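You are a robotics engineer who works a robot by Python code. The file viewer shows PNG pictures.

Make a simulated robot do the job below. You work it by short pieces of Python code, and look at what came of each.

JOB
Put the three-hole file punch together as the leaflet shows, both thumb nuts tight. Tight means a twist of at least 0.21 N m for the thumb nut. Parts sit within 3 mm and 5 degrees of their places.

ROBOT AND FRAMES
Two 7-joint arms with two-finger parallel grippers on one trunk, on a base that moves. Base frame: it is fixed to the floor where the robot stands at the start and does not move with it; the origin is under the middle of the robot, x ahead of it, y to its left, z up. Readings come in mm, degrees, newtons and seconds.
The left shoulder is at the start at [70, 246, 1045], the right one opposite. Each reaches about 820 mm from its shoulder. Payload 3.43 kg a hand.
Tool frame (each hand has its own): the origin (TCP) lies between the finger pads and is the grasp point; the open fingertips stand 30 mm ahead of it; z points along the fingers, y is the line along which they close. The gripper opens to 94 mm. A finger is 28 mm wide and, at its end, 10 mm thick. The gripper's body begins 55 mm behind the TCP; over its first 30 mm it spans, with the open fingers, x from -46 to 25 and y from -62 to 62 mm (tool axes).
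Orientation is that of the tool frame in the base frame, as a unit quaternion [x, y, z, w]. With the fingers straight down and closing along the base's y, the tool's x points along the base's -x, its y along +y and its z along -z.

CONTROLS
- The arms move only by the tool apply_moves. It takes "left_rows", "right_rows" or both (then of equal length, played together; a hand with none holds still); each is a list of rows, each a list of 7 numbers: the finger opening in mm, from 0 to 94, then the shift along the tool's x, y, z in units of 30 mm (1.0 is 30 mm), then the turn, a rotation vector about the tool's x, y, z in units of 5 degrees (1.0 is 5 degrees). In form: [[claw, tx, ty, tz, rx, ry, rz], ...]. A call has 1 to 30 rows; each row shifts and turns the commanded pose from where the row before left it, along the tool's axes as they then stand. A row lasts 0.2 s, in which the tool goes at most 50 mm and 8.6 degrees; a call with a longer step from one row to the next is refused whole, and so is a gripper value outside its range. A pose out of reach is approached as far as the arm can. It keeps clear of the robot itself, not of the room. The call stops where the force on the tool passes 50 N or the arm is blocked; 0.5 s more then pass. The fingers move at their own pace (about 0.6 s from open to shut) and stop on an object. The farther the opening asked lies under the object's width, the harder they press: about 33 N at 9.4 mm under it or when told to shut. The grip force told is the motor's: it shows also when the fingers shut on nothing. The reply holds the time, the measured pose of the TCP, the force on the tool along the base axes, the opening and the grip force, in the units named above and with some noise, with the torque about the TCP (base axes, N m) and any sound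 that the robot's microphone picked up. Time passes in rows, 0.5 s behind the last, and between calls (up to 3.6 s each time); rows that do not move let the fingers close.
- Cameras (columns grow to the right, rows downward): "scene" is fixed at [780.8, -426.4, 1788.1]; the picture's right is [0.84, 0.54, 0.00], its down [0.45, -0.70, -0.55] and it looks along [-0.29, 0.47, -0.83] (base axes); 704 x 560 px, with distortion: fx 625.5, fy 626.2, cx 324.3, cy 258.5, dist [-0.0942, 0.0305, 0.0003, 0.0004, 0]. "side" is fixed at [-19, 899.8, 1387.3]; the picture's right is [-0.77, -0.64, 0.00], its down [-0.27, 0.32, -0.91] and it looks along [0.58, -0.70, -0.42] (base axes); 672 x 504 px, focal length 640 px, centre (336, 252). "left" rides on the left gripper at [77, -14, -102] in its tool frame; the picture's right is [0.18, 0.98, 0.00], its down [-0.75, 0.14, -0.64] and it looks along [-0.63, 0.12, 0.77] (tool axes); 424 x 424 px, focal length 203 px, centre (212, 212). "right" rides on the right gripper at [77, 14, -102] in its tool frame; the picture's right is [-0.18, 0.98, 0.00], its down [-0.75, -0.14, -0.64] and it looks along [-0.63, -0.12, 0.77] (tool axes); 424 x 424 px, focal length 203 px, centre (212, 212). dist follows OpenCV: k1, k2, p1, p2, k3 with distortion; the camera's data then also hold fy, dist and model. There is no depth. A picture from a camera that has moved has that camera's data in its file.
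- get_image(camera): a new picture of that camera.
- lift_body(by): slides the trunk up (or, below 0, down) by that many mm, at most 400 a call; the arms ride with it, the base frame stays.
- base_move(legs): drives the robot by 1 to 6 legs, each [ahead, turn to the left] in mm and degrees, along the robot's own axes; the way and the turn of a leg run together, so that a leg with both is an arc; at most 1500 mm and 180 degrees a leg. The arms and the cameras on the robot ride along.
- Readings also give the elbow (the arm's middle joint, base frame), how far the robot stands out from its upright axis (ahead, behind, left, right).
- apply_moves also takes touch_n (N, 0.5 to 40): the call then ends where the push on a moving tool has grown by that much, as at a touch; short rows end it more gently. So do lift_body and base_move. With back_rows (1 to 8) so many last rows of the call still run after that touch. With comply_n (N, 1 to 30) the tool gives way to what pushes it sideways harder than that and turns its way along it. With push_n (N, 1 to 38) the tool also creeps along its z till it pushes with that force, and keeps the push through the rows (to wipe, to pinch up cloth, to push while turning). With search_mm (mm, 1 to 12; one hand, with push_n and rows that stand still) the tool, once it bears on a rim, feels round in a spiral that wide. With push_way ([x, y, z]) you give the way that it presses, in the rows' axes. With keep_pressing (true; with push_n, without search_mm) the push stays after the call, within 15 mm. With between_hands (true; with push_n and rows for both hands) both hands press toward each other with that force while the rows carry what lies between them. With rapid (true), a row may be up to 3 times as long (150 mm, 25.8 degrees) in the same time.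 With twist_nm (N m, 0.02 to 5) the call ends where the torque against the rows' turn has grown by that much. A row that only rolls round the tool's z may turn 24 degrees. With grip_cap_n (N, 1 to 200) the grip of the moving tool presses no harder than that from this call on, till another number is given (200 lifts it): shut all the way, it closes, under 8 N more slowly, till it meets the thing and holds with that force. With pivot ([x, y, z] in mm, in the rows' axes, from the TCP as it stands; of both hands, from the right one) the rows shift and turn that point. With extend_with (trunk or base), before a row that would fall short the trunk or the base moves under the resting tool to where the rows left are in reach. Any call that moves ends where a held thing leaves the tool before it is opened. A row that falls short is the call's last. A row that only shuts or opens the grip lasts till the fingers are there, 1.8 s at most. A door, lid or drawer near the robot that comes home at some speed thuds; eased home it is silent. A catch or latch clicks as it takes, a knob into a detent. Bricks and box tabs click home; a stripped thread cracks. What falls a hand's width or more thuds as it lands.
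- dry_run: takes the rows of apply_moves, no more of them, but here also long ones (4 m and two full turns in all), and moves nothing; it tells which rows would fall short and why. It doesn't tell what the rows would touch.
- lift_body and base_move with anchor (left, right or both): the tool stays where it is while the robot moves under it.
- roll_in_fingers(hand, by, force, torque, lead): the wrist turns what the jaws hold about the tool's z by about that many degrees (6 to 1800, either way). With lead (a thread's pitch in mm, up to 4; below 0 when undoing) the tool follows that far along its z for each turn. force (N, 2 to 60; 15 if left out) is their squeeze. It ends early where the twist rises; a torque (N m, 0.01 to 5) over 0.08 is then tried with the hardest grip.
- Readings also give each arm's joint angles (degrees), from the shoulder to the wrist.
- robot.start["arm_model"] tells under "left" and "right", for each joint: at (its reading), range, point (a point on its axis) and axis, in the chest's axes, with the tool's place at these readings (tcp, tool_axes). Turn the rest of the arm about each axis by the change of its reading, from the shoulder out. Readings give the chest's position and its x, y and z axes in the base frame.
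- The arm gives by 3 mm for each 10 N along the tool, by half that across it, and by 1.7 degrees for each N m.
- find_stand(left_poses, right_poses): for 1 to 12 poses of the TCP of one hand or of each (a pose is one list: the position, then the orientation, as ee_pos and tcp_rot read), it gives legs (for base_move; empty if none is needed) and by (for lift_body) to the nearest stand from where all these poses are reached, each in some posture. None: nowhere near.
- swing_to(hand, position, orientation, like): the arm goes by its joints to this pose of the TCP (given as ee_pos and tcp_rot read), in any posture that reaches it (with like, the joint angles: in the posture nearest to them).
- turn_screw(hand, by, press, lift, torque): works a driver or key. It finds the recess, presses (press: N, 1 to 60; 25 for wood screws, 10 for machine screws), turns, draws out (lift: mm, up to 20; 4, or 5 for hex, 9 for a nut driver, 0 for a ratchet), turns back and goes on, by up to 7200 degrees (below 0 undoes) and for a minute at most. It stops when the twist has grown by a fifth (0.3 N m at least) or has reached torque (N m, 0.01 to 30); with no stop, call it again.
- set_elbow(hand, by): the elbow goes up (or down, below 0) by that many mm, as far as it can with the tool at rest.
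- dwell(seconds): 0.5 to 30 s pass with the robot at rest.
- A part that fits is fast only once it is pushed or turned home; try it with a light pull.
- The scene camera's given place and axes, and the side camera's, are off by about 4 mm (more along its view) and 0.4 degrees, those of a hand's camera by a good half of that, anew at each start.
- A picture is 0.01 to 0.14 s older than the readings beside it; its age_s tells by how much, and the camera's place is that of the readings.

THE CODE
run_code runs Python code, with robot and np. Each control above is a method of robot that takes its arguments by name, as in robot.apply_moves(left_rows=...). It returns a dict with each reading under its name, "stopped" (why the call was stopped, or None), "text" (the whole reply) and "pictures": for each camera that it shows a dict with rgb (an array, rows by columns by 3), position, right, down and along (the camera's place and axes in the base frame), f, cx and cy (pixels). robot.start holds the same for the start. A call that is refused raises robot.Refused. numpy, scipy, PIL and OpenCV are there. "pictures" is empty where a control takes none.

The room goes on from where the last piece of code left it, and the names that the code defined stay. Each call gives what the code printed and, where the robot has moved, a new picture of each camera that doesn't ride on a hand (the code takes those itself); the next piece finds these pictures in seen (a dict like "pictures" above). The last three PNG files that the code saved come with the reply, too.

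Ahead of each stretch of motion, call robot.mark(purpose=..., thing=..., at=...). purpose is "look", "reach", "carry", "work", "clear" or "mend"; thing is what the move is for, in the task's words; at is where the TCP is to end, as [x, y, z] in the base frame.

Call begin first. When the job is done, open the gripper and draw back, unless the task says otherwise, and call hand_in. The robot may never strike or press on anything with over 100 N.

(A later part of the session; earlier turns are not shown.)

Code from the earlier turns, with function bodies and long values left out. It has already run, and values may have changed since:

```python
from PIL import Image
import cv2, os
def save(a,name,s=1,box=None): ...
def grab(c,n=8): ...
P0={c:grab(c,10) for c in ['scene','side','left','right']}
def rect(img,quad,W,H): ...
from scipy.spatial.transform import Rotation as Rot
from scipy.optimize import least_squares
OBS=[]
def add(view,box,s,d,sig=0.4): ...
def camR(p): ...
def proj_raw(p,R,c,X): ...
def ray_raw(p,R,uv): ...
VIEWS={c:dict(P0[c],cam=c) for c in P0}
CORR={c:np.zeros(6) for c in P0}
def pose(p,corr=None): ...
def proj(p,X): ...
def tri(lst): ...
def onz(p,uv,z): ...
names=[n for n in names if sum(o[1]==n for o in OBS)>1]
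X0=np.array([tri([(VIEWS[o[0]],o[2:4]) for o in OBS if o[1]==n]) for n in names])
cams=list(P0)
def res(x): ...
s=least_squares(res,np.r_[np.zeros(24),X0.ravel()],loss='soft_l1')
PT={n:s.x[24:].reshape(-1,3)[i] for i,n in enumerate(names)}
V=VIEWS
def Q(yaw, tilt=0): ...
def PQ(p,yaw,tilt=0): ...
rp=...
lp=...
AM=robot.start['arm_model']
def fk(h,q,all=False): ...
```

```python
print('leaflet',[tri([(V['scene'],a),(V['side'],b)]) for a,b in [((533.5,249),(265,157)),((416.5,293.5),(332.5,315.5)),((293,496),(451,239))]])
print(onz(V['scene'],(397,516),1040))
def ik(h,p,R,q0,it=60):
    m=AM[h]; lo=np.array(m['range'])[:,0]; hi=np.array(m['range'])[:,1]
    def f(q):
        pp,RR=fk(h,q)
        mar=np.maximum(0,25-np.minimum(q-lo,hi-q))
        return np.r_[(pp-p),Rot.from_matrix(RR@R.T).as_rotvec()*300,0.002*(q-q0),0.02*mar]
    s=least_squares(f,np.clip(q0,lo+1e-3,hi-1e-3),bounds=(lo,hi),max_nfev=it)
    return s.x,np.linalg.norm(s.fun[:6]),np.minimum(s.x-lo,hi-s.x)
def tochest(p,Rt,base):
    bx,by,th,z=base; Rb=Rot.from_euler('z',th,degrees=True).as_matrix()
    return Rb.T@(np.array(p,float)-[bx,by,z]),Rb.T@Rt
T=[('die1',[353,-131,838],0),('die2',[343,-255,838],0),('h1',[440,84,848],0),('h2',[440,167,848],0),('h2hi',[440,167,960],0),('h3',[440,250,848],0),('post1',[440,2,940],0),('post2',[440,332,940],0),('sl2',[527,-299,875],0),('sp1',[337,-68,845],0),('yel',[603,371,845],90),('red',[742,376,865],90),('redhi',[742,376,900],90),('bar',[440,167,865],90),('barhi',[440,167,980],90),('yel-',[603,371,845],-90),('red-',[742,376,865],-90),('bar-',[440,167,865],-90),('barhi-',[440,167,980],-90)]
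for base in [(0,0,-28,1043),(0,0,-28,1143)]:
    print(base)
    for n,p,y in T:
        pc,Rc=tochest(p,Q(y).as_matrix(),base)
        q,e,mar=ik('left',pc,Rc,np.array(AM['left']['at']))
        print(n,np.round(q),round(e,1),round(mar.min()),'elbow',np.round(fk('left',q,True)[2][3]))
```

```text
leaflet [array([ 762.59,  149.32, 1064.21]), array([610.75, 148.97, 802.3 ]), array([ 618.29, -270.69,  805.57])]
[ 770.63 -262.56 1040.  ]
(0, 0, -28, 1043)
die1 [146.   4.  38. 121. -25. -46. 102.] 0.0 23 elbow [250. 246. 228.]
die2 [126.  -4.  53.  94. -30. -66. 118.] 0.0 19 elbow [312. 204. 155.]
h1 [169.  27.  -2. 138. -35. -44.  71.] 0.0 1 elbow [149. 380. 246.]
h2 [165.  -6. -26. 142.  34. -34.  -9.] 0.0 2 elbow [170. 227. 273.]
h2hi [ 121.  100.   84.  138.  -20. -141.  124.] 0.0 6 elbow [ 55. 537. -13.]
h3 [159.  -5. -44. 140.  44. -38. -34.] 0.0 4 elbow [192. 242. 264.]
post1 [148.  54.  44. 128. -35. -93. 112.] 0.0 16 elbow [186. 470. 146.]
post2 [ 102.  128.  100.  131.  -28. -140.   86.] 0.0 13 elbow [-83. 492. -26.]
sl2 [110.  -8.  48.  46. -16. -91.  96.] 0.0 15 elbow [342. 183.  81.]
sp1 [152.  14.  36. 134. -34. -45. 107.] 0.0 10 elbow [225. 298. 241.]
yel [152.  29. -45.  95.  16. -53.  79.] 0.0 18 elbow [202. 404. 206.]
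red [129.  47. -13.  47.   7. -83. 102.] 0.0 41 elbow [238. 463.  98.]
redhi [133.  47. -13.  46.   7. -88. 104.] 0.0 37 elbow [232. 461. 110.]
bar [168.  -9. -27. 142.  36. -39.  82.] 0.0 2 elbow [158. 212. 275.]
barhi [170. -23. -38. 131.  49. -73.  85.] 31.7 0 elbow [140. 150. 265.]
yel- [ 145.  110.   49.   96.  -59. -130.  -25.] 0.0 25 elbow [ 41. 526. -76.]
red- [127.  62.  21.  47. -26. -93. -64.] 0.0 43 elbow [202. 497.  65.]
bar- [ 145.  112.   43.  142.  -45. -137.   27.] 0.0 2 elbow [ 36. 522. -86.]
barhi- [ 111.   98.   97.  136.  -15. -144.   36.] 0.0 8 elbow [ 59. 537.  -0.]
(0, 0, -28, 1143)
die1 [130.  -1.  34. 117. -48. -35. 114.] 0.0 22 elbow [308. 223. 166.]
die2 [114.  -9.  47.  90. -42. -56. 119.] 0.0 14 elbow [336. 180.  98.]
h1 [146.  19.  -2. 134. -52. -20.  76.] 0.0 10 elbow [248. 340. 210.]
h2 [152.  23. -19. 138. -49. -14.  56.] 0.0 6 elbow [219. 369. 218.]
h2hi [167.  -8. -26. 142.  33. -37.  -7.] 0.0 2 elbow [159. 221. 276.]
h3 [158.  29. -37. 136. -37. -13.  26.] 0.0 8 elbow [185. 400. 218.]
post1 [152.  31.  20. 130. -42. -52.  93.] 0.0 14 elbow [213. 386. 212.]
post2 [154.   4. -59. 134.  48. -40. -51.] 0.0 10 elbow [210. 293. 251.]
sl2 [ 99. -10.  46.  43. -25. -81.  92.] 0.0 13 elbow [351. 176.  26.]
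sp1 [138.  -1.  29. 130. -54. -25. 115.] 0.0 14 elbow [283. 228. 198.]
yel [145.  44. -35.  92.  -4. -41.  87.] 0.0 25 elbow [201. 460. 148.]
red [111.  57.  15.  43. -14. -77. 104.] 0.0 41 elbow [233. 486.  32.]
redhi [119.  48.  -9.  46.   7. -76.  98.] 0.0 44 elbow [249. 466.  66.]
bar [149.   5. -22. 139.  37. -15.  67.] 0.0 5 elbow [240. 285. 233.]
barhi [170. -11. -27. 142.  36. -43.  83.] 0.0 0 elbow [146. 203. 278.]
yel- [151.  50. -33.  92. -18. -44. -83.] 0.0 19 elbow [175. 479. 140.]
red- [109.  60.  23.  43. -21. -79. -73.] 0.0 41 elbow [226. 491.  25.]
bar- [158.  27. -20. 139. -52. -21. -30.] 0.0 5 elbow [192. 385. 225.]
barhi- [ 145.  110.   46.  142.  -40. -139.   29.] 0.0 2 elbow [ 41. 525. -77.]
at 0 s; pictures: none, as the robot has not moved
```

```python
print('cabinet foot',onz(V['scene'],(236,30),0),onz(V['scene'],(270,4),0),onz(V['scene'],(100,35),0))
print('brown thing',onz(V['right'],(21,147),0),onz(V['right'],(21,147),400))
for z in (180,220,260,300): print(z,onz(V['right'],(230.5,45.8),z),onz(V['right'],(270.8,36.5),z))
print('floor seen',[onz(V['scene'],uv,0)[:2] for uv in [(2,300),(2,550),(2,100),(150,10)]])
base=(9,180,-17,1043)
TR=[('die1',[353,-131,838]),('die1hi',[353,-131,940]),('die2',[343,-255,838]),('bu1',[343,-307,845]),('h1',[440,84,848]),('h2',[440,167,848]),('h3',[440,250,848]),('post1',[440,2,970]),('post2',[440,332,970]),('post2lo',[440,332,860]),('sl2',[527,-299,875]),('sp1',[337,-68,845]),('sp1hi',[337,-68,960])]
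for yaw in (-45,0,45,90):
  print('yaw',yaw)
  for n,p in TR:
    pc,Rc=tochest(p,Q(yaw).as_matrix(),base)
    q,e,mar=ik('right',pc,Rc,np.array([150,40,60,110,50,100,-120.]))
    print(n,np.round(q),round(e,1),round(mar.min()),'elbow',np.round(fk('right',q,True)[2][3]))
for n,p,y in T[10:]:
    pc,Rc=tochest(p,Q(y).as_matrix(),base)
    q,e,mar=ik('left',pc,Rc,np.array(AM['left']['at']))
    print(n,np.round(q),round(e,1),round(mar.min()),'elbow',np.round(fk('left',q,True)[2][3]))
```

```text
cabinet foot [-880.88 1419.98    0.  ] [-863.67 1667.37    0.  ] [-1409.07  1066.61     0.  ]
brown thing [  455.25 -1485.89     0.  ] [  367.16 -1075.34   400.  ]
180 [197.64 -78.11 180.  ] [199.37  90.69 180.  ]
220 [196.63 -80.79 220.  ] [198.29  81.98 220.  ]
260 [195.61 -83.47 260.  ] [197.21  73.27 260.  ]
300 [194.6  -86.14 300.  ] [196.14  64.55 300.  ]
floor seen [array([-693.47, -151.09]), array([ -95.98, -697.29]), array([-1468.14,   522.63]), array([-1334.5 ,  1332.58])]
yaw -45
die1 [ 120.   54.   55.  123.   74.   86. -115.] 0.0 21 elbow [ 243. -466.   80.]
die1hi [ 131.   55.   61.  120.   81.  101. -125.] 0.0 24 elbow [ 222. -467.  113.]
die2 [ 128.   69.   45.  116.   71.   91. -138.] 0.0 28 elbow [ 180. -509.   60.]
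bu1 [ 135.   70.   38.  109.   73.   92. -148.] 0.0 24 elbow [ 168. -513.   63.]
h1 [ 105.   13.   74.   96.   76.   91. -100.] 0.0 36 elbow [ 351. -282.   66.]
h2 [ 97.  -0.  82.  86.  67. 100. -98.] 0.0 23 elbow [ 357. -215.   32.]
h3 [  91.  -16.   88.   70.   58.  107. -100.] 0.0 7 elbow [ 340. -139.    5.]
post1 [ 120.   25.   75.   97.   84.  103. -117.] 0.0 47 elbow [ 312. -343.  129.]
post2 [ 111.  -23.   90.   62.   77.  106. -100.] 39.7 0 elbow [ 307. -106.   93.]
post2lo [ 91. -23.  90.  66.  58. 104. -96.] 37.0 0 elbow [ 325. -106.    6.]
sl2 [ 110.   34.   55.   61.   88.   95. -162.] 0.0 10 elbow [ 314. -388.   72.]
sp1 [ 117.   47.   61.  127.   75.   86. -103.] 0.0 17 elbow [ 268. -441.   87.]
sp1hi [ 129.   48.   69.  123.   85.  102. -115.] 0.0 21 elbow [ 242. -444.  126.]
yaw 0
die1 [ 133.   46.   40.  123.   87.   74. -158.] 0.0 14 elbow [ 242. -442.  129.]
die1hi [ 140.   51.   50.  120.   89.   94. -169.] 0.0 3 elbow [ 214. -456.  142.]
die2 [ 148.   51.   17.  119.   90.   68. -172.] 22.7 0 elbow [ 193. -467.  145.]
bu1 [ 153.   50.   10.  118.   90.   63. -172.] 49.9 0 elbow [ 183. -466.  154.]
h1 [ 106.   12.   73.   96.   79.   90. -144.] 0.0 28 elbow [ 350. -280.   73.]
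h2 [  98.   -1.   81.   86.   69.   98. -142.] 0.0 22 elbow [ 357. -214.   38.]
h3 [  92.  -16.   87.   70.   59.  106. -144.] 0.0 7 elbow [ 340. -139.    8.]
post1 [ 124.   24.   71.   97.   89.  100. -162.] 0.0 10 elbow [ 305. -339.  144.]
post2 [ 111.  -23.   90.   62.   77.  106. -145.] 39.7 0 elbow [ 307. -106.   93.]
post2lo [  91.  -23.   90.   66.   58.  104. -141.] 37.1 0 elbow [ 325. -106.    6.]
sl2 [ 124.   37.   40.   87.   90.   71. -172.] 89.7 0 elbow [ 283. -406.  116.]
sp1 [ 122.   45.   56.  127.   79.   82. -148.] 0.0 17 elbow [ 266. -434.  104.]
sp1hi [ 135.   47.   63.  123.   89.   98. -159.] 0.0 13 elbow [ 235. -439.  144.]
yaw 45
die1 [ 146.   26.   24.  133.   90.   43. -172.] 71.1 0 elbow [ 242. -362.  204.]
die1hi [ 153.   35.   35.  137.   90.   60. -172.] 116.5 0 elbow [ 202. -397.  211.]
die2 [ 152.   16.   -3.  133.   90.   16. -172.] 104.5 0 elbow [ 225. -328.  233.]
bu1 [148.   1. -19. 109.  26. -47. -78.] 0.0 22 elbow [ 249. -263.  229.]
h1 [ 119.    9.   61.  105.   90.   70. -172.] 45.9 0 elbow [ 330. -263.  130.]
h2 [ 115.   -3.   67.   94.   90.   76. -172.] 35.4 0 elbow [ 336. -204.  110.]
h3 [ 112.  -16.   70.   80.   90.   80. -172.] 34.4 0 elbow [ 325. -140.   91.]
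post1 [ 132.   24.   64.  116.   90.   77. -172.] 103.2 0 elbow [ 283. -339.  175.]
post2 [ 119.  -23.   84.   70.   90.   91. -172.] 68.8 0 elbow [ 294. -106.  123.]
post2lo [ 105.  -23.   79.   71.   80.   87. -172.] 51.0 0 elbow [ 318. -106.   59.]
sl2 [ 139.   17.    8.  108.   90.   23. -172.] 178.7 0 elbow [ 273. -325.  193.]
sp1 [ 140.   29.   38.  134.   90.   56. -172.] 47.4 0 elbow [ 257. -370.  185.]
sp1hi [ 143.   38.   56.  136.   90.   76. -172.] 94.7 0 elbow [ 229. -407.  183.]
yaw 90
die1 [154.   4.  10. 123.  -5. -39. -77.] 0.0 16 elbow [ 222. -262.  248.]
die1hi [167.  15.  16. 120.  -6. -62. -64.] 0.0 3 elbow [ 162. -313.  268.]
die2 [ 151.    1.  -12.  116.   19.  -42. -113.] 0.0 19 elbow [ 236. -257.  239.]
bu1 [ 148.    2.  -19.  109.   25.  -47. -122.] 0.0 22 elbow [ 248. -265.  230.]
h1 [ 143.  -10.   39.  122.   90.   20. -172.] 133.7 0 elbow [ 256. -179.  213.]
h2 [ 137.  -12.   51.  114.   90.   33. -172.] 135.6 0 elbow [ 274. -163.  190.]
h3 [ 131.  -18.   59.  105.   90.   42. -172.] 140.4 0 elbow [ 282. -132.  164.]
post1 [152.   3.  36.  97.   0. -74. -45.] 0.0 18 elbow [ 226. -243.  246.]
post2 [ 133.  -17.   76.   98.   90.   56. -172.] 185.0 0 elbow [ 271. -133.  177.]
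post2lo [ 126.  -23.   66.   96.   88.   49. -172.] 153.3 0 elbow [ 285. -108.  140.]
sl2 [125.   8.   1.  61.  15. -76. -89.] 0.0 31 elbow [ 322. -286.  140.]
sp1 [158.   0.  20. 127.  -4. -38. -67.] 0.0 12 elbow [ 205. -238.  258.]
sp1hi [161.  28.  36. 123. -18. -74. -35.] 0.0 9 elbow [ 178. -369.  241.]
yel [142.   6. -13.  98.  18. -52. 104.] 0.0 28 elbow [268. 284. 210.]
red [118.  17.   0.  48.  15. -82. 118.] 0.0 40 elbow [329. 330. 104.]
redhi [121.  17.   1.  47.  16. -87. 121.] 0.0 40 elbow [323. 331. 116.]
bar [156.  -1.  23. 119.  -1. -46. 150.] 0.0 14 elbow [213. 230. 253.]
barhi [169.   5.  25. 114.   8. -68. 155.] 0.0 1 elbow [153. 257. 279.]
yel- [139.  48.  23.  98. -40. -74. -29.] 0.0 31 elbow [224. 455. 133.]
red- [113.  31.  33.  48. -18. -89. -47.] 0.0 46 elbow [315. 382.  79.]
bar- [140.  25.  40. 119. -37. -64.   6.] 0.0 25 elbow [262. 351. 192.]
barhi- [145.  33.  53. 114. -23. -88.  12.] 0.0 25 elbow [231. 384. 199.]
at 0 s; pictures: none, as the robot has not moved
```

```python
def row(p0,R0,p1,R1,w):
    d=R0.inv().apply(np.array(p1,float)-p0)/30; r=np.degrees((R0.inv()*R1).as_rotvec())/5
    return [float(w)]+[float(v) for v in d]+[float(v) for v in r]
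S=robot.start
def virt(p,R,base):
    bx,by,th,dz=base; Rb=Rot.from_euler('z',th,degrees=True)
    return Rb.inv().apply(np.array(p,float)-[bx,by,dz]),Rb.inv()*R
def dry(h,way,base=(0,0,0,0),st=None):
    st=st or S
    p=np.array(st[h+'_ee_pos']); R=Rot.from_quat(st[h+'_tcp_rot']); rows=[]
    for q,yaw in way:
        p1,R1=virt(q,Q(*yaw) if isinstance(yaw,tuple) else Q(yaw),base); rows.append(row(p,R,p1,R1,60)); p,R=p1,R1
    return robot.dry_run(**{h+'_rows':rows})
way=[([353,-131,940],-45),([353,-131,838],-45),([440,84,900],-45),([440,250,848],-45),([440,332,980],-45),([440,332,860],-45),([440,2,980],-45),([527,-299,950],-60),([527,-299,875],-60),([343,-307,845],-45),([337,-68,845],-45)]
for base in [(9,250,-17,0),(9,280,-17,0),(-20,156,0,0),(-20,200,0,0)]:
    r=dry('right',way,base); print(base,r['text'])
```

```text
(9, 250, -17, 0) right hand would fall short: row 4, 5, 6, 7 (row 4: the arm would meet the other arm; short by 147.0 mm and 0.0 degrees; another posture of the arm reaches the last pose; with extend_with the robot looks for a place from which the rows are in reach)
(9, 280, -17, 0) right hand would fall short: row 4, 5, 6, 7, 8 (row 4: the arm would meet the other arm; short by 99.0 mm and 0.0 degrees; another posture of the arm reaches the last pose; with extend_with the robot looks for a place from which the rows are in reach)
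(-20, 156, 0, 0) right hand would fall short: row 4, 5, 6, 7 (row 4: the arm would meet the other arm; short by 88.0 mm and 0.0 degrees; another posture of the arm reaches the last pose; with extend_with the robot looks for a place from which the rows are in reach)
(-20, 200, 0, 0) right hand would fall short: row 5, 6, 7, 8, 9, 10, 11 (row 5: the arm would meet the other arm; short by 126.0 mm and 0.0 degrees; another posture of the arm reaches the last pose; with extend_with the robot looks for a place from which the rows are in reach)
at 0 s; pictures: scene, side
```

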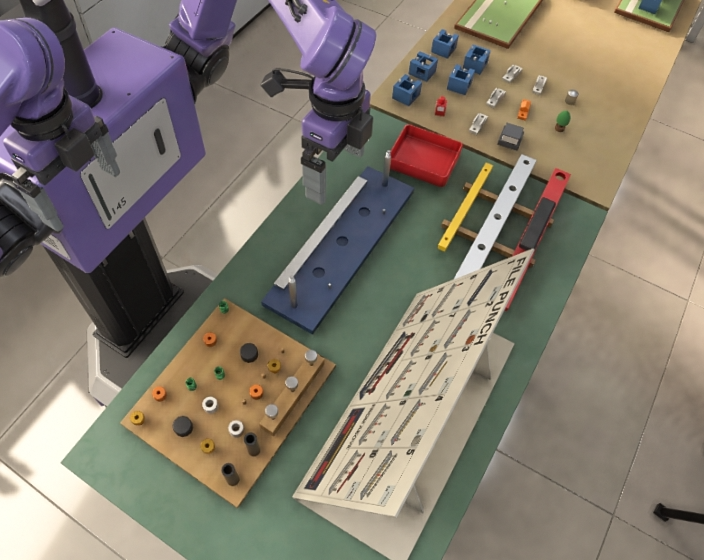

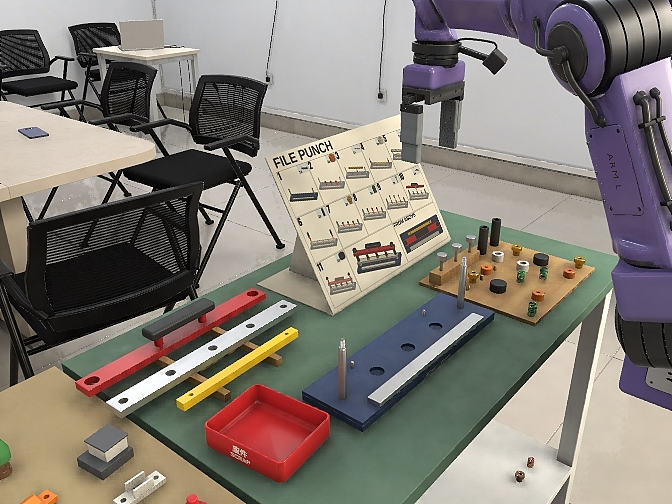

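```python
def rowsv(h,way,base,st):
    p=np.array(st[h+'_ee_pos']); R=Rot.from_quat(st[h+'_tcp_rot']); rows=[]
    for q,yaw in way:
        p1,R1=virt(q,Q(*yaw) if isinstance(yaw,tuple) else Q(yaw),base); rows.append(row(p,R,p1,R1,60)); p,R=p1,R1
    return rows
def dry2(wl,wr,base=(0,0,0,0),st=None):
    st=st or S
    L=rowsv('left',wl,base,st); Rr=rowsv('right',wr,base,st); n=max(len(L),len(Rr))
    L+=[[60,0,0,0,0,0,0]]*(n-len(L)); Rr+=[[60,0,0,0,0,0,0]]*(n-len(Rr))
    return robot.dry_run(left_rows=L,right_rows=Rr)['text']
for base in [(9,230,-17,0),(9,250,-17,0),(9,265,-17,0),(9,280,-17,0),(9,250,-15,0),(9,250,-17,60),(9,250,-17,-60),(-20,156,0,0),(-20,200,0,0)]:
    print(base,dry2([([560,560,1000],-70)],way,base))
wl=[([603,371,950],-88),([603,371,845],-88),([474,167,900],-90),([668,373,845],-88),([440,167,970],-90),([742,376,900],-88),([742,376,865],-88),([440,167,1000],-90)]
for base in [(9,230,-17,0),(9,250,-17,0),(9,280,-17,0),(9,250,-15,0),(0,250,-15,0),(0,250,-12,0)]:
    print(base,dry2(wl,[([400,-200,950],-45)],base))
```

```text
(9, 230, -17, 0) right hand would fall short: row 5, 6 (row 5: the arm would meet the robot's body; short by 16.0 mm and 0.0 degrees; another posture of the arm reaches the last pose; with extend_with the robot looks for a place from which the rows are in reach)
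(9, 250, -17, 0) every row is in reach
(9, 265, -17, 0) every row is in reach
(9, 280, -17, 0) right hand would fall short: row 8 (row 8: joint 7 at its end (1 is at the shoulder); short by 16.0 mm and 1.0 degrees; another posture of the arm reaches the last pose; with extend_with the robot looks for a place from which the rows are in reach)
(9, 250, -15, 0) every row is in reach
(9, 250, -17, 60) every row is in reach
(9, 250, -17, -60) right hand would fall short: row 5, 8 (row 5: the arm would meet the robot's body; short by 8.0 mm and 0.0 degrees; another posture of the arm reaches the last pose; with extend_with the robot looks for a place from which the rows are in reach)
(-20, 156, 0, 0) every row is in reach
(-20, 200, 0, 0) every row is in reach
(9, 230, -17, 0) every row is in reach
(9, 250, -17, 0) every row is in reach
(9, 280, -17, 0) every row is in reach
(9, 250, -15, 0) every row is in reach
(0, 250, -15, 0) every row is in reach
(0, 250, -12, 0) left hand would fall short: row 6, 7 (row 6: the arm is stretched; short by 11.0 mm and 0.0 degrees; another posture of the arm reaches the last pose; with extend_with the robot looks for a place from which the rows are in reach)
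at 0 s; pictures: scene, side
```

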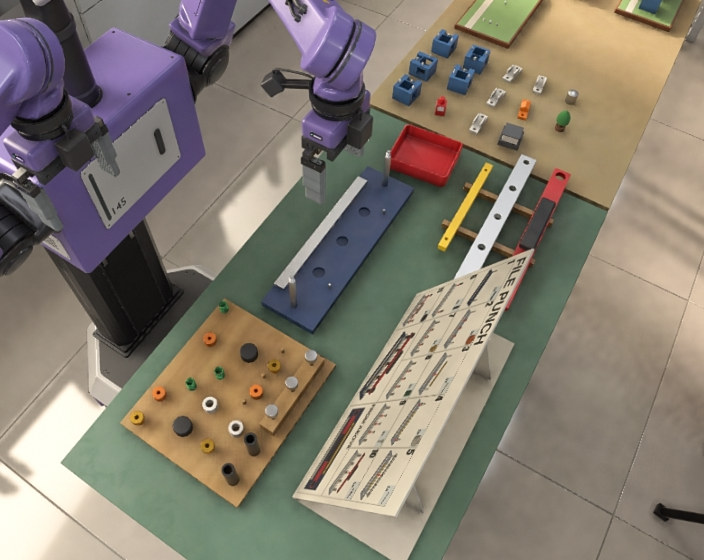

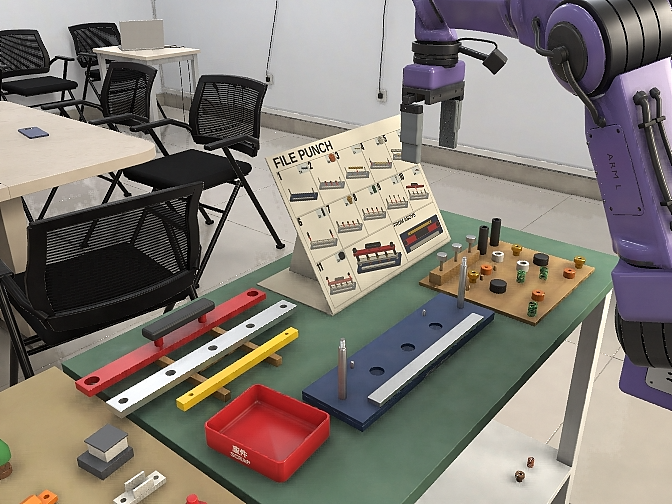

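```python
robot.mark(purpose='reach',thing='file punch parts',at=[192,34,1200])
r=robot.base_move(legs=[[0,-91],[-260,0],[0,75.3]])
print(r['text'])
ST=r
```

```text
time: 8.8
left_ee_pos: [482.7, 223.2, 1138.8]
left_tcp_rot: [0.125, 0.992, -0.001, -0.001]
left_force: [0.6, 0.6, 0.0]
left_ft_torque: [-0.02, 0.02, 0.0]
left_width: 94.3
left_grip_force: 0.1
left_joint angles: [161.8, 5.2, 33.9, 79.6, 19.6, -106.4, 65.8]
left_elbow: [243.6, 461.4, 1312.6]
right_ee_pos: [197.6, 37.2, 1200.2]
right_tcp_rot: [0.126, 0.992, -0.001, -0.001]
right_force: [0.0, -0.2, 0.5]
right_ft_torque: [0.02, 0.01, 0.04]
right_width: 94.1
right_grip_force: 0.0
right_joint angles: [150.7, 50.2, 93.1, 113.3, 85.7, 153.1, -165.6]
right_elbow: [58.9, -222.6, 1226.3]
trunk travel left (down, up): [-625.0, 215.0]
robot x, y, heading: [1.6, 257.9, -14.6]
stands out: [530.0, 272.0, 328.0, 514.0]
chest position: [4.2, 257.7, 1044.6]
chest axes: [[0.9687, -0.2484, -0.0003], [0.2484, 0.9687, -0.0006], [0.0004, 0.0005, 1.0]]
at 9 s; pictures: scene, side
```

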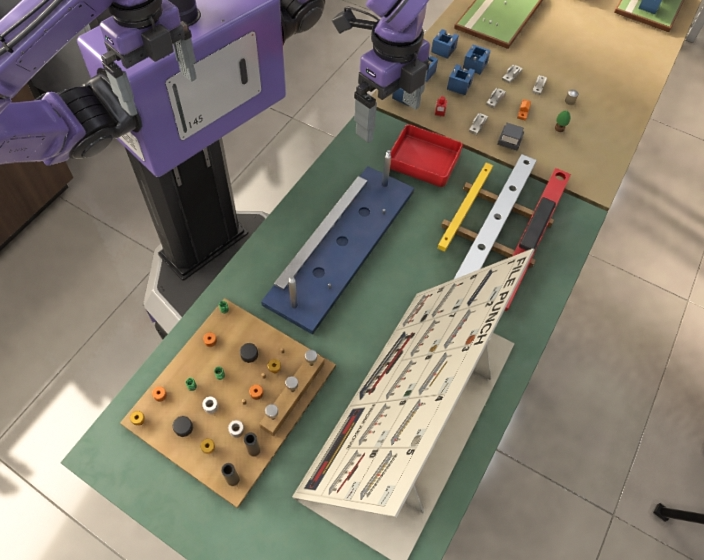

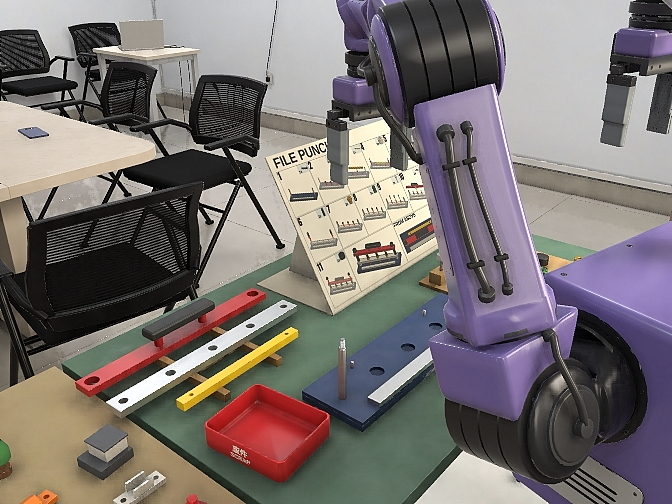

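```python
def grab(c,n=6):
    acc=None; pos=[]; Rs=[]
    for i in range(n):
        p=robot.get_image(camera=c)['pictures'][c]
        acc=p['rgb'].astype(np.float32) if acc is None else acc+p['rgb']
        pos.append(p['position']); Rs.append([p['right'],p['down'],p['along']])
    q=dict(p); q['rgb']=np.clip(acc/n+0.5,0,255).astype(np.uint8); q['f32']=acc/n; q['cam']=c
    q['position']=np.mean(pos,0); q['right'],q['down'],q['along']=np.mean(Rs,0); q['sd']=(np.std(pos,0),np.degrees(np.std(Rs,0).max()))
    return q
VIEWS['L1']=grab('left',10); VIEWS['R1']=grab('right',10)
print(VIEWS['L1']['sd'],VIEWS['R1']['sd'])
print(robot.get_image(camera='left').keys())
def show(p,name,s=2,box=None,pts=None,curves=None):
    a=p['rgb']; box=box or (0,0,a.shape[1],a.shape[0]); box=[int(v) for v in box]
    box=[max(0,box[0]),max(0,box[1]),min(a.shape[1],box[2]),min(a.shape[0],box[3])]
    a=cv2.resize(a[box[1]:box[3],box[0]:box[2]],None,fx=s,fy=s,interpolation=cv2.INTER_CUBIC).copy()
    def tp(uv): return tuple(int(round(v*16)) for v in ((np.array(uv)-box[:2])*s-0.5))
    for X in (pts if pts is not None else []):
        R,c=pose(p)
        if (np.array(X)-c)@R[:,2]>5: cv2.circle(a,tp(proj(p,X)[0]),32,(255,0,255),-1,cv2.LINE_AA,4)
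    for C in (curves or []):
        for uv in proj(p,C): cv2.circle(a,tp(uv),14,(0,255,255),-1,cv2.LINE_AA,4)
    if name: Image.fromarray(a).save(name)
    return a
show(VIEWS['L1'],'a.png',3,(0,0,424,280),pts=list(PT.values())); show(VIEWS['R1'],'b.png',3,(0,0,424,280),pts=list(PT.values()))
```

```text
(array([0., 0., 0.]), np.float64(6.3611093629270335e-15)) (array([0., 0., 0.]), np.float64(6.3611093629270335e-15))
dict_keys(['stopped', 'text', 'taken', 'pictures'])
at 9 s; pictures: a.png, b.png
```

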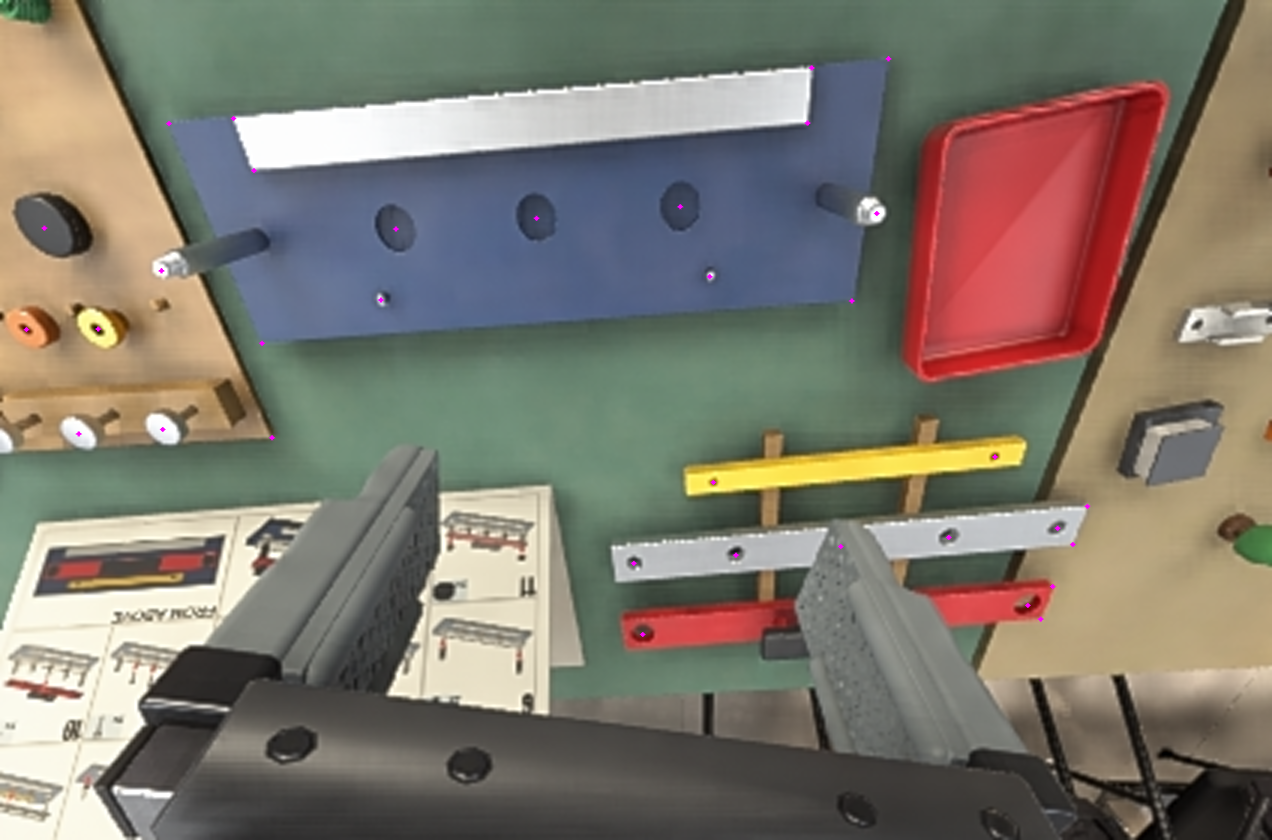

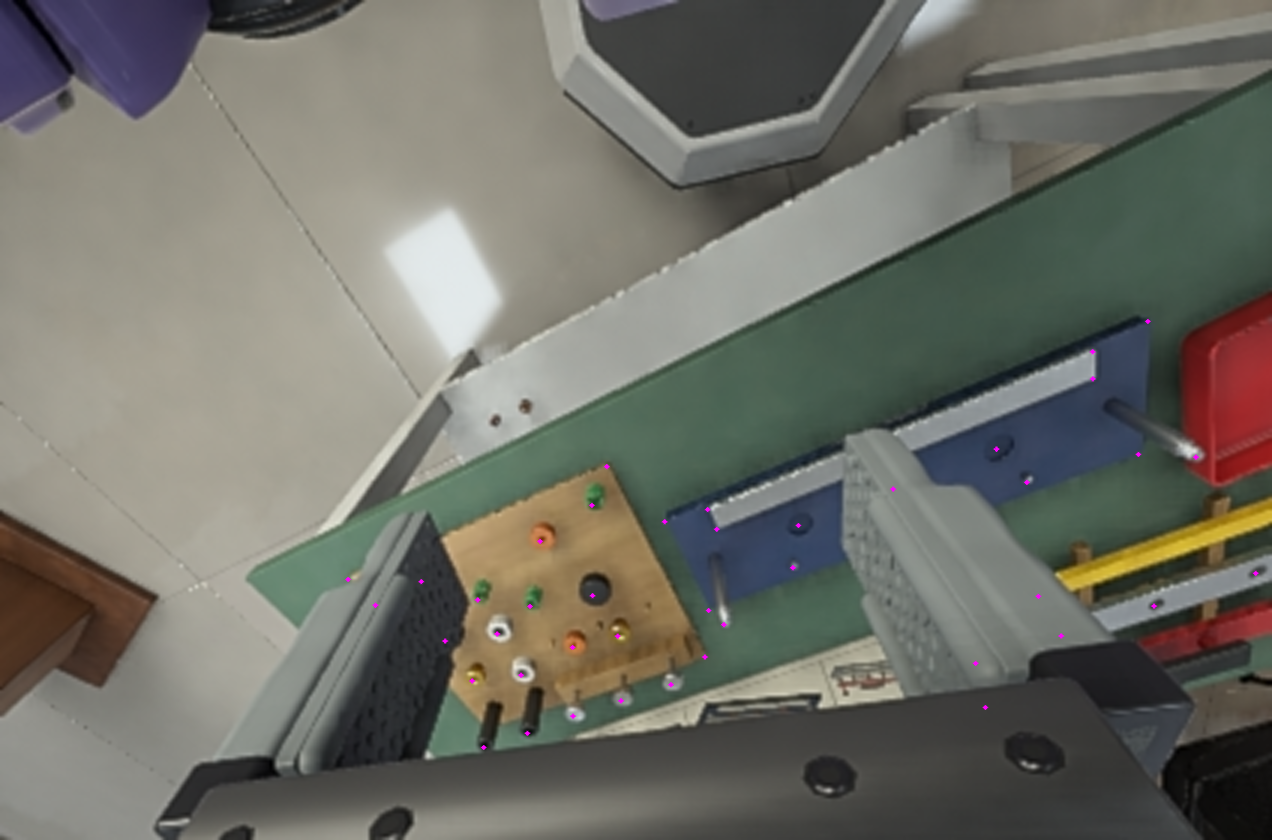

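```python
from scipy.spatial.transform import Slerp
CMD={h:[np.array(ST[h+'_ee_pos']),Q(-14.4)] for h in ('left','right')}
WID={'left':94.,'right':94.}
def curve(pts,blend):
    pts=[np.array(p,float) for p in pts]; out=[pts[0]]
    for i in range(1,len(pts)-1):
        a,b,c=pts[i-1],pts[i],pts[i+1]; la,lc=np.linalg.norm(b-a),np.linalg.norm(c-b)
        bl=blend[i-1] if hasattr(blend,'__len__') else blend
        da=min(bl,la*(1 if i==1 else .5)); dc=min(bl,lc*(1 if i==len(pts)-2 else .5))
        s=b+(a-b)/la*da; e=b+(c-b)/lc*dc
        for t in np.linspace(0,1,15): out.append((1-t)**2*s+2*t*(1-t)*b+t*t*e)
    out.append(pts[-1]); out=np.array(out)
    L=np.r_[0,np.cumsum(np.linalg.norm(np.diff(out,axis=0),axis=1))]
    return out,L
def plan(h,way,R1=None,w=None,v=42,acc=14,blend=40,n=None,wfrom=0.0,rspan=(0,1),start=None):
    p0,R0=start or CMD[h]; R1=R0 if R1 is None else R1
    C,L=curve([p0]+list(way),blend); D=L[-1]
    ang=np.degrees((R0.inv()*R1).magnitude())
    k=max(1,n or 1)
    while True:
        sp=np.array([min(v,acc*(i+.7),acc*(k-i-.3)) for i in range(k)])
        u=np.r_[0,np.cumsum(sp)/sp.sum()]
        ur=np.clip((u-rspan[0])/(rspan[1]-rspan[0]),0,1)
        if sp.sum()>=D and np.diff(ur).max()*ang<=8.2: break
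        k+=1
    sl=Slerp([0,1],Rot.concatenate([R0,R1])); rows=[]; p,R=p0,R0; poses=[]
    for i in range(1,k+1):
        pn=np.array([np.interp(u[i]*D,L,C[:,j]) for j in range(3)]); Rn=sl(ur[i])
        rows.append(row(p,R,pn,Rn,WID[h] if (w is None or u[i]<wfrom) else w)); p,R=pn,Rn; poses.append(pn)
    return rows
def integ(h,rows):
    p,R=CMD[h]
    for r_ in rows:
        p=p+R.apply(np.array(r_[1:4])*30); R=R*Rot.from_rotvec(np.radians(np.array(r_[4:7])*5))
    return [p,R]
def still(h,n=1,w=None): return [[float(WID[h] if w is None else w),0,0,0,0,0,0] for _ in range(n)]
def ypr(R):
    E=(R*Rot.from_quat([0,1,0,0]).inv()); z=R.apply([0,0,1]); return np.array([E.as_euler('ZYX',degrees=True)[0],np.degrees(z[0]),np.degrees(z[1])])
def rep(r,hs):
    print('t',r.get('time'),'stopped:',r['stopped'],{k:r[k] for k in r if 'sound' in k or 'heard' in k})
    for h in hs:
        print(' ',h,'pos',r[h+'_ee_pos'],'cmd',CMD[h][0],'yaw/tilt',ypr(Rot.from_quat(r[h+'_tcp_rot'])),'F',r[h+'_force'],'T',r[h+'_ft_torque'],'w',r[h+'_width'],'g',r[h+'_grip_force'],'q',np.round(r[h+'_joint angles']))
    known=('time','left_','right_','trunk','robot x','stands','chest')
    ex=[l for l in r['text'].split('\n') if not l.startswith(known)]
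    if ex: print('  text:',ex)
LOG=[]
def go(left=None,right=None,**kw):
    global ST
    d={h:list(x) for h,x in (('left',left),('right',right)) if x is not None}
    n=max(len(x) for x in d.values())
    for h in d: d[h]+=still(h,n-len(d[h]),d[h][-1][0])
    r=robot.apply_moves(**{h+'_rows':x for h,x in d.items()},**kw); ST=r; LOG.append(r['text'])
    for h in d:
        CMD[h]=integ(h,d[h]); WID[h]=d[h][-1][0]
        if r['stopped'] or 'push_n' in kw or 'comply_n' in kw: CMD[h][0]=np.array(r[h+'_ee_pos'])
    rep(r,d); return r
def dryr(left=None,right=None):
    d={h:list(x) for h,x in (('left',left),('right',right)) if x is not None}
    n=max(len(x) for x in d.values())
    for h in d: d[h]+=still(h,n-len(d[h]),d[h][-1][0])
    return robot.dry_run(**{h+'_rows':x for h,x in d.items()})['text']
YR=-65
way=[([353,-131,890],YR),([353,-131,838],YR),([440,84,900],YR),([440,250,848],YR),([440,332,980],YR),([440,332,860],YR),([440,2,980],YR),([527,-299,950],YR),([527,-299,875],YR),([343,-307,845],YR),([337,-68,845],YR)]
print(dry2([([668,373,950],-88)],way,st=ST))
print(dry2([([603,371,930],-88)],way[:4],st=ST))
print(dry2(wl,[([400,-200,950],YR)],st=ST))
Rr=plan('right',[[353.4,-130.7,960],[353.4,-130.7,890]],Q(YR),38,blend=70)
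Lr=plan('left',[[603,371,930]],Q(-88),40,n=len(Rr))
print(len(Rr),len(Lr),dryr(Lr,Rr))
```

```text
every row is in reach
every row is in reach
every row is in reach
13 13 every row is in reach
at 9 s; pictures: scene, side
```

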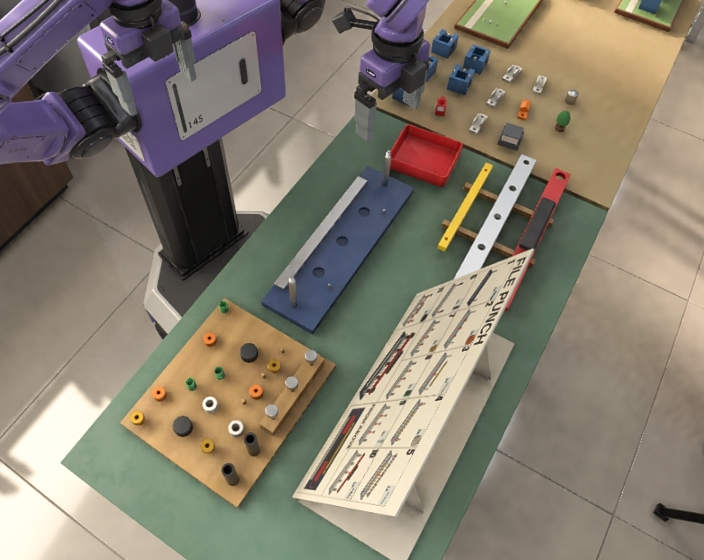

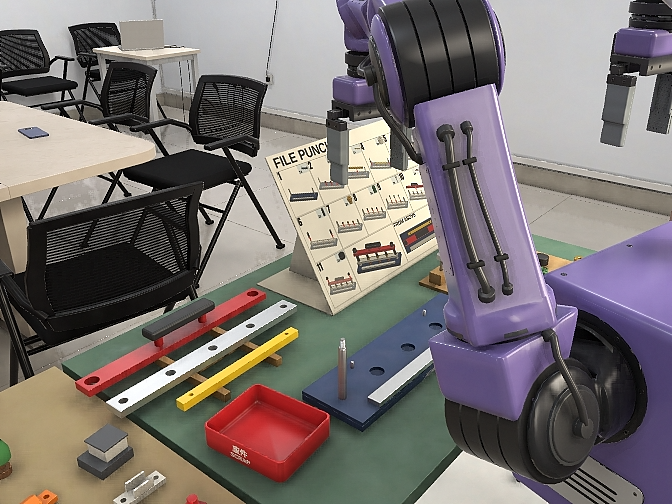

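```python
robot.mark(purpose='reach',thing='first die',at=[353,-131,890])
r=go(Lr,Rr)
VIEWS['L2']=grab('left'); VIEWS['R2']=grab('right')
show(VIEWS['L2'],'a.png',3,(0,0,424,300),pts=list(PT.values())); show(VIEWS['R2'],'b.png',3,(0,0,424,300),pts=list(PT.values()))
```

```text
t 12.0 stopped: None {}
  left pos [601.7, 370.0, 930.5] cmd [603. 371. 930.] yaw/tilt [-88.06  -0.24  -0.09] F [0.8, 0.4, -0.1] T [0.06, 0.04, -0.03] w 39.6 g 0.0 q [135.  36.  37.  89. -27. -87. -18.]
  right pos [351.3, -129.9, 888.8] cmd [ 353.4 -130.7  890. ] yaw/tilt [-65.09  -0.18  -0.29] F [-0.2, 0.2, 0.0] T [0.0, 0.0, 0.0] w 38.2 g 0.0 q [ 112.   72.   72.  120.   62.  108. -117.]
  text: ["left joints allow a turn about the tool's z of: [210.0, -240.0]", "right joints allow a turn about the tool's z of: [290.0, -50.0]"]
at 12 s; pictures: scene, side, a.png, b.png
```

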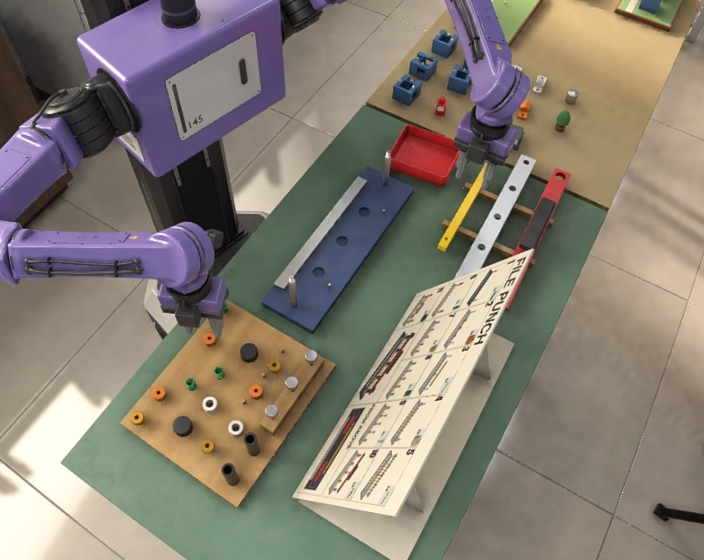

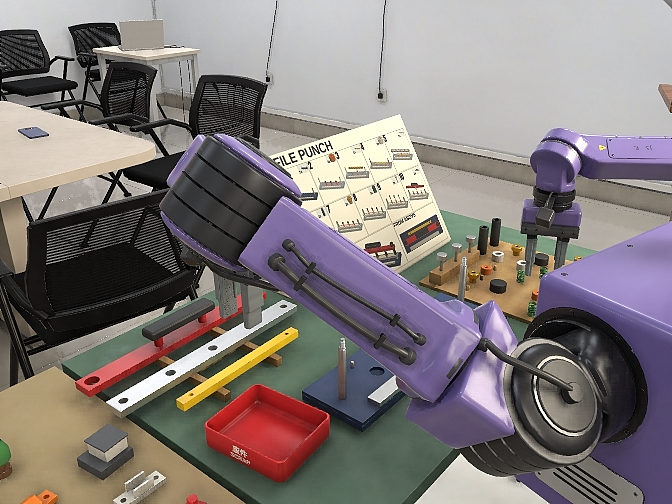

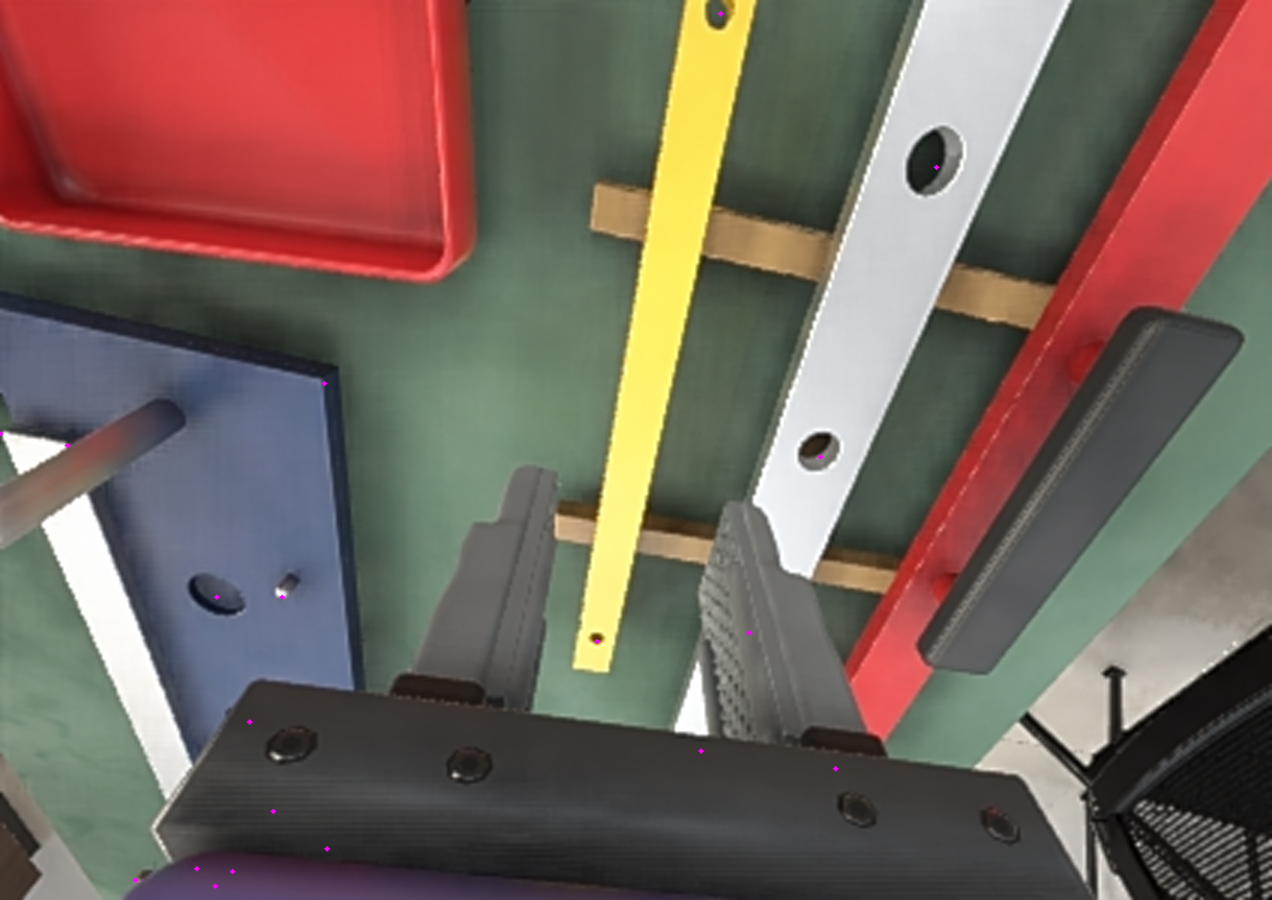

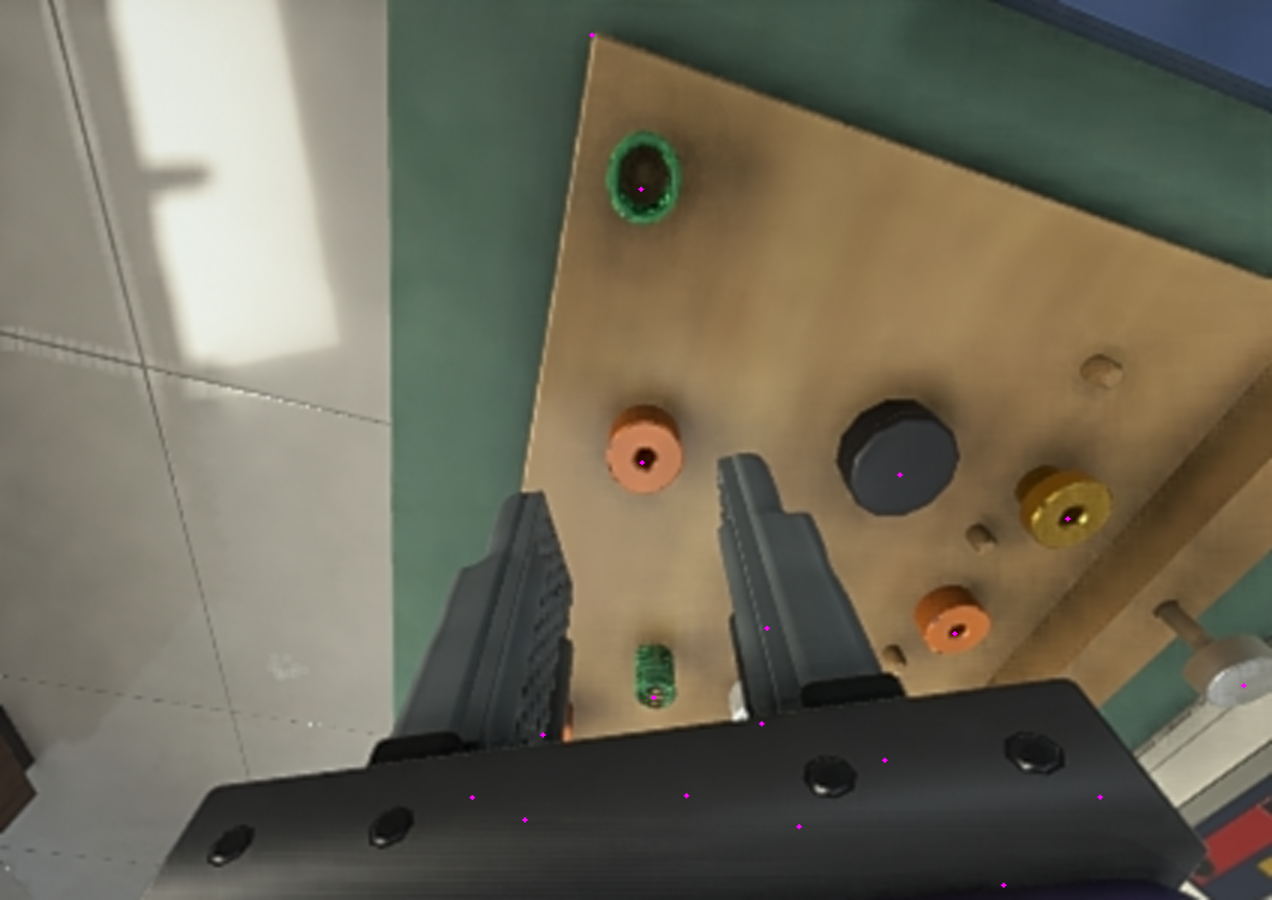

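```python
from scipy.ndimage import map_coordinates, gaussian_filter, spline_filter
def spl(p):
    if 'spl' not in p: p['spl']=[spline_filter(gaussian_filter(p['f32'][:,:,k].astype(float),0.35),3) for k in range(3)]
    return p['spl']
def samp(p,uv):
    return np.stack([map_coordinates(c,[uv[...,1]-.5,uv[...,0]-.5],order=3,prefilter=False,mode='nearest') for c in spl(p)],-1)
def edges(p,uv,nrm,T,cdir=None):
    t=np.arange(-T,T+1e-6,0.1); S_=samp(p,uv[:,None,:]+nrm[:,None,:]*t[None,:,None])
    G=np.gradient(S_,0.1,axis=1); g=np.linalg.norm(G,axis=2) if cdir is None else np.maximum(0,G@np.array(cdir,float)/np.linalg.norm(cdir))
    loc=np.zeros_like(g,bool); loc[:,1:-1]=(g[:,1:-1]>=g[:,:-2])&(g[:,1:-1]>g[:,2:])
    sc=np.where(loc,g*np.exp(-.5*(t/(T*.9))**2),0); i=np.clip(sc.argmax(1),1,len(t)-2); k=np.arange(len(uv))
    a,b,c=g[k,i-1],g[k,i],g[k,i+1]; d=np.clip(0.5*(a-c)/(a-2*b+c-1e-9),-1,1)
    H,W=p['rgb'].shape[:2]; ins=(uv[:,0]>1.5)&(uv[:,1]>1.5)&(uv[:,0]<W-1.5)&(uv[:,1]<H-1.5)
    return uv+nrm*(t[i]+0.1*d)[:,None], np.where((sc.max(1)>0)&ins,b,0)
def circ(X,r,a=None):
    a=np.linspace(0,2*np.pi,72,endpoint=False) if a is None else a
    return np.array(X,float)+r*np.stack([np.cos(a),np.sin(a),0*a],1), np.stack([-np.sin(a),np.cos(a),0*a],1)
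def efit(p,model,x0,Ts=(3,2,1.2,1.0),prior=None,cdir=None,gmin=6,gsat=25,mask=None):
    x=np.array(x0,float); x0=x.copy()
    for T in Ts:
        X,Tn=model(x); uv=proj(p,X); tg=proj(p,X+0.05*Tn)-uv; tg/=np.linalg.norm(tg,axis=1)[:,None]; n=np.stack([-tg[:,1],tg[:,0]],1)
        e,g=edges(p,uv,n,T,cdir); w=np.clip((g-gmin)/(gsat-gmin),0,1)
        if mask is not None: w=w*mask(X,uv)
        def f(y):
            r_=np.sum((proj(p,model(y)[0])-e)*n,1)*np.sqrt(w)/0.25
            return r_ if prior is None else np.r_[r_,(y-x0)/np.array(prior)]
        s=least_squares(f,x,loss='cauchy'); x=s.x
    rr=s.fun[:len(w)][w>0.3]*0.25
    return x,dict(rms=float(np.sqrt(np.mean(rr**2))) if len(rr) else 9,n=int((w>0.3).sum()),X=model(x)[0][w>0.3],e=e,w=w)
def fitcirc(p,X0,r,fr=True,a=None,**kw):
    z=X0[2]
    x,i=efit(p,lambda y:circ([y[0],y[1],z],y[2],a),[X0[0],X0[1],r],prior=[50,50,5 if fr else 0.01],**kw)
    return np.array([x[0],x[1],z]),x[2],i
def gallery(items,name,s=8,half=22,cols=5):
    tiles=[]
    for p,X,cv_,lab in items:
        u,v=proj(p,X)[0]; box=(int(u)-half,int(v)-half,int(u)+half,int(v)+half)
        t=np.zeros((2*half*s,2*half*s,3),np.uint8)
        try:
            a=show(p,None,s,box,curves=cv_); t[:a.shape[0],:a.shape[1]]=a
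        except Exception as e: pass
        cv2.putText(t,lab,(3,16),0,.55,(255,255,0),1); tiles.append(t)
    while len(tiles)%cols: tiles.append(np.zeros_like(tiles[0]))
    Image.fromarray(np.vstack([np.hstack(tiles[i:i+cols]) for i in range(0,len(tiles),cols)])).save(name)
G=[]
for vn,n,uv,r0 in [('R2','die1',(645/3,456/3),10),('R2','sp1',(644/3,179/3),7),('R2','n1',(901/3,468/3),15),('R2','bu3',(1070/3,513/3),11),('R2','die3',(957/3,628/3),10),('L2','g4',(935/3,161/3),7.5),('L2','g3',(819/3,451/3),7.5),('L2','h3',(217/3,594/3),11),('L2','y2',(719/3,12/3),3),('L2','y1',(597/3,638/3),3)]:
    p=VIEWS[vn]; X,r_,i=fitcirc(p,onz(p,uv,PT[n][2]),r0,Ts=(2,1.5,1.2,1)); print(vn,n,X,round(r_,2),X-PT[n],round(i['rms'],2),i['n']); G.append((p,X,[i['X']],n))
gallery(G,'a.png',6,26)
show(VIEWS['R2'],'b.png',8,(120,130,310,260)); show(VIEWS['L2'],'c.png',8,(120,140,310,270))
```

```text
R2 die1 [ 353.4  -129.19  820.26] 10.56 [-0.01  1.47  0.  ] 0.33 69
R2 sp1 [336.96 -66.52 830.39] 7.01 [-0.15  2.21  0.  ] 0.49 66
R2 n1 [ 425.97 -113.77  822.72] 14.79 [0.38 1.41 0.  ] 0.29 72
R2 bu3 [ 478.51 -113.22  826.95] 11.03 [0.5  0.97 0.  ] 0.19 65
R2 die3 [ 476.65 -164.06  820.36] 10.92 [0.06 1.42 0.  ] 0.3 72
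L2 g4 [664.15 456.89 824.9 ] 7.23 [-1.21  0.84  0.  ] 0.15 72
L2 g3 [667.09 374.47 824.79] 7.18 [-1.33  1.59  0.  ] 0.15 72
L2 h3 [439.62 251.43 816.36] 11.16 [-0.03  0.97  0.  ] 0.24 72
L2 y2 [599.05 471.59 826.38] 3.48 [-0.5   0.72  0.  ] 0.25 42
L2 y1 [606.03 273.01 825.9 ] 2.93 [-0.5   1.91  0.  ] 0.09 72
at 12 s; pictures: a.png, b.png, c.png
```

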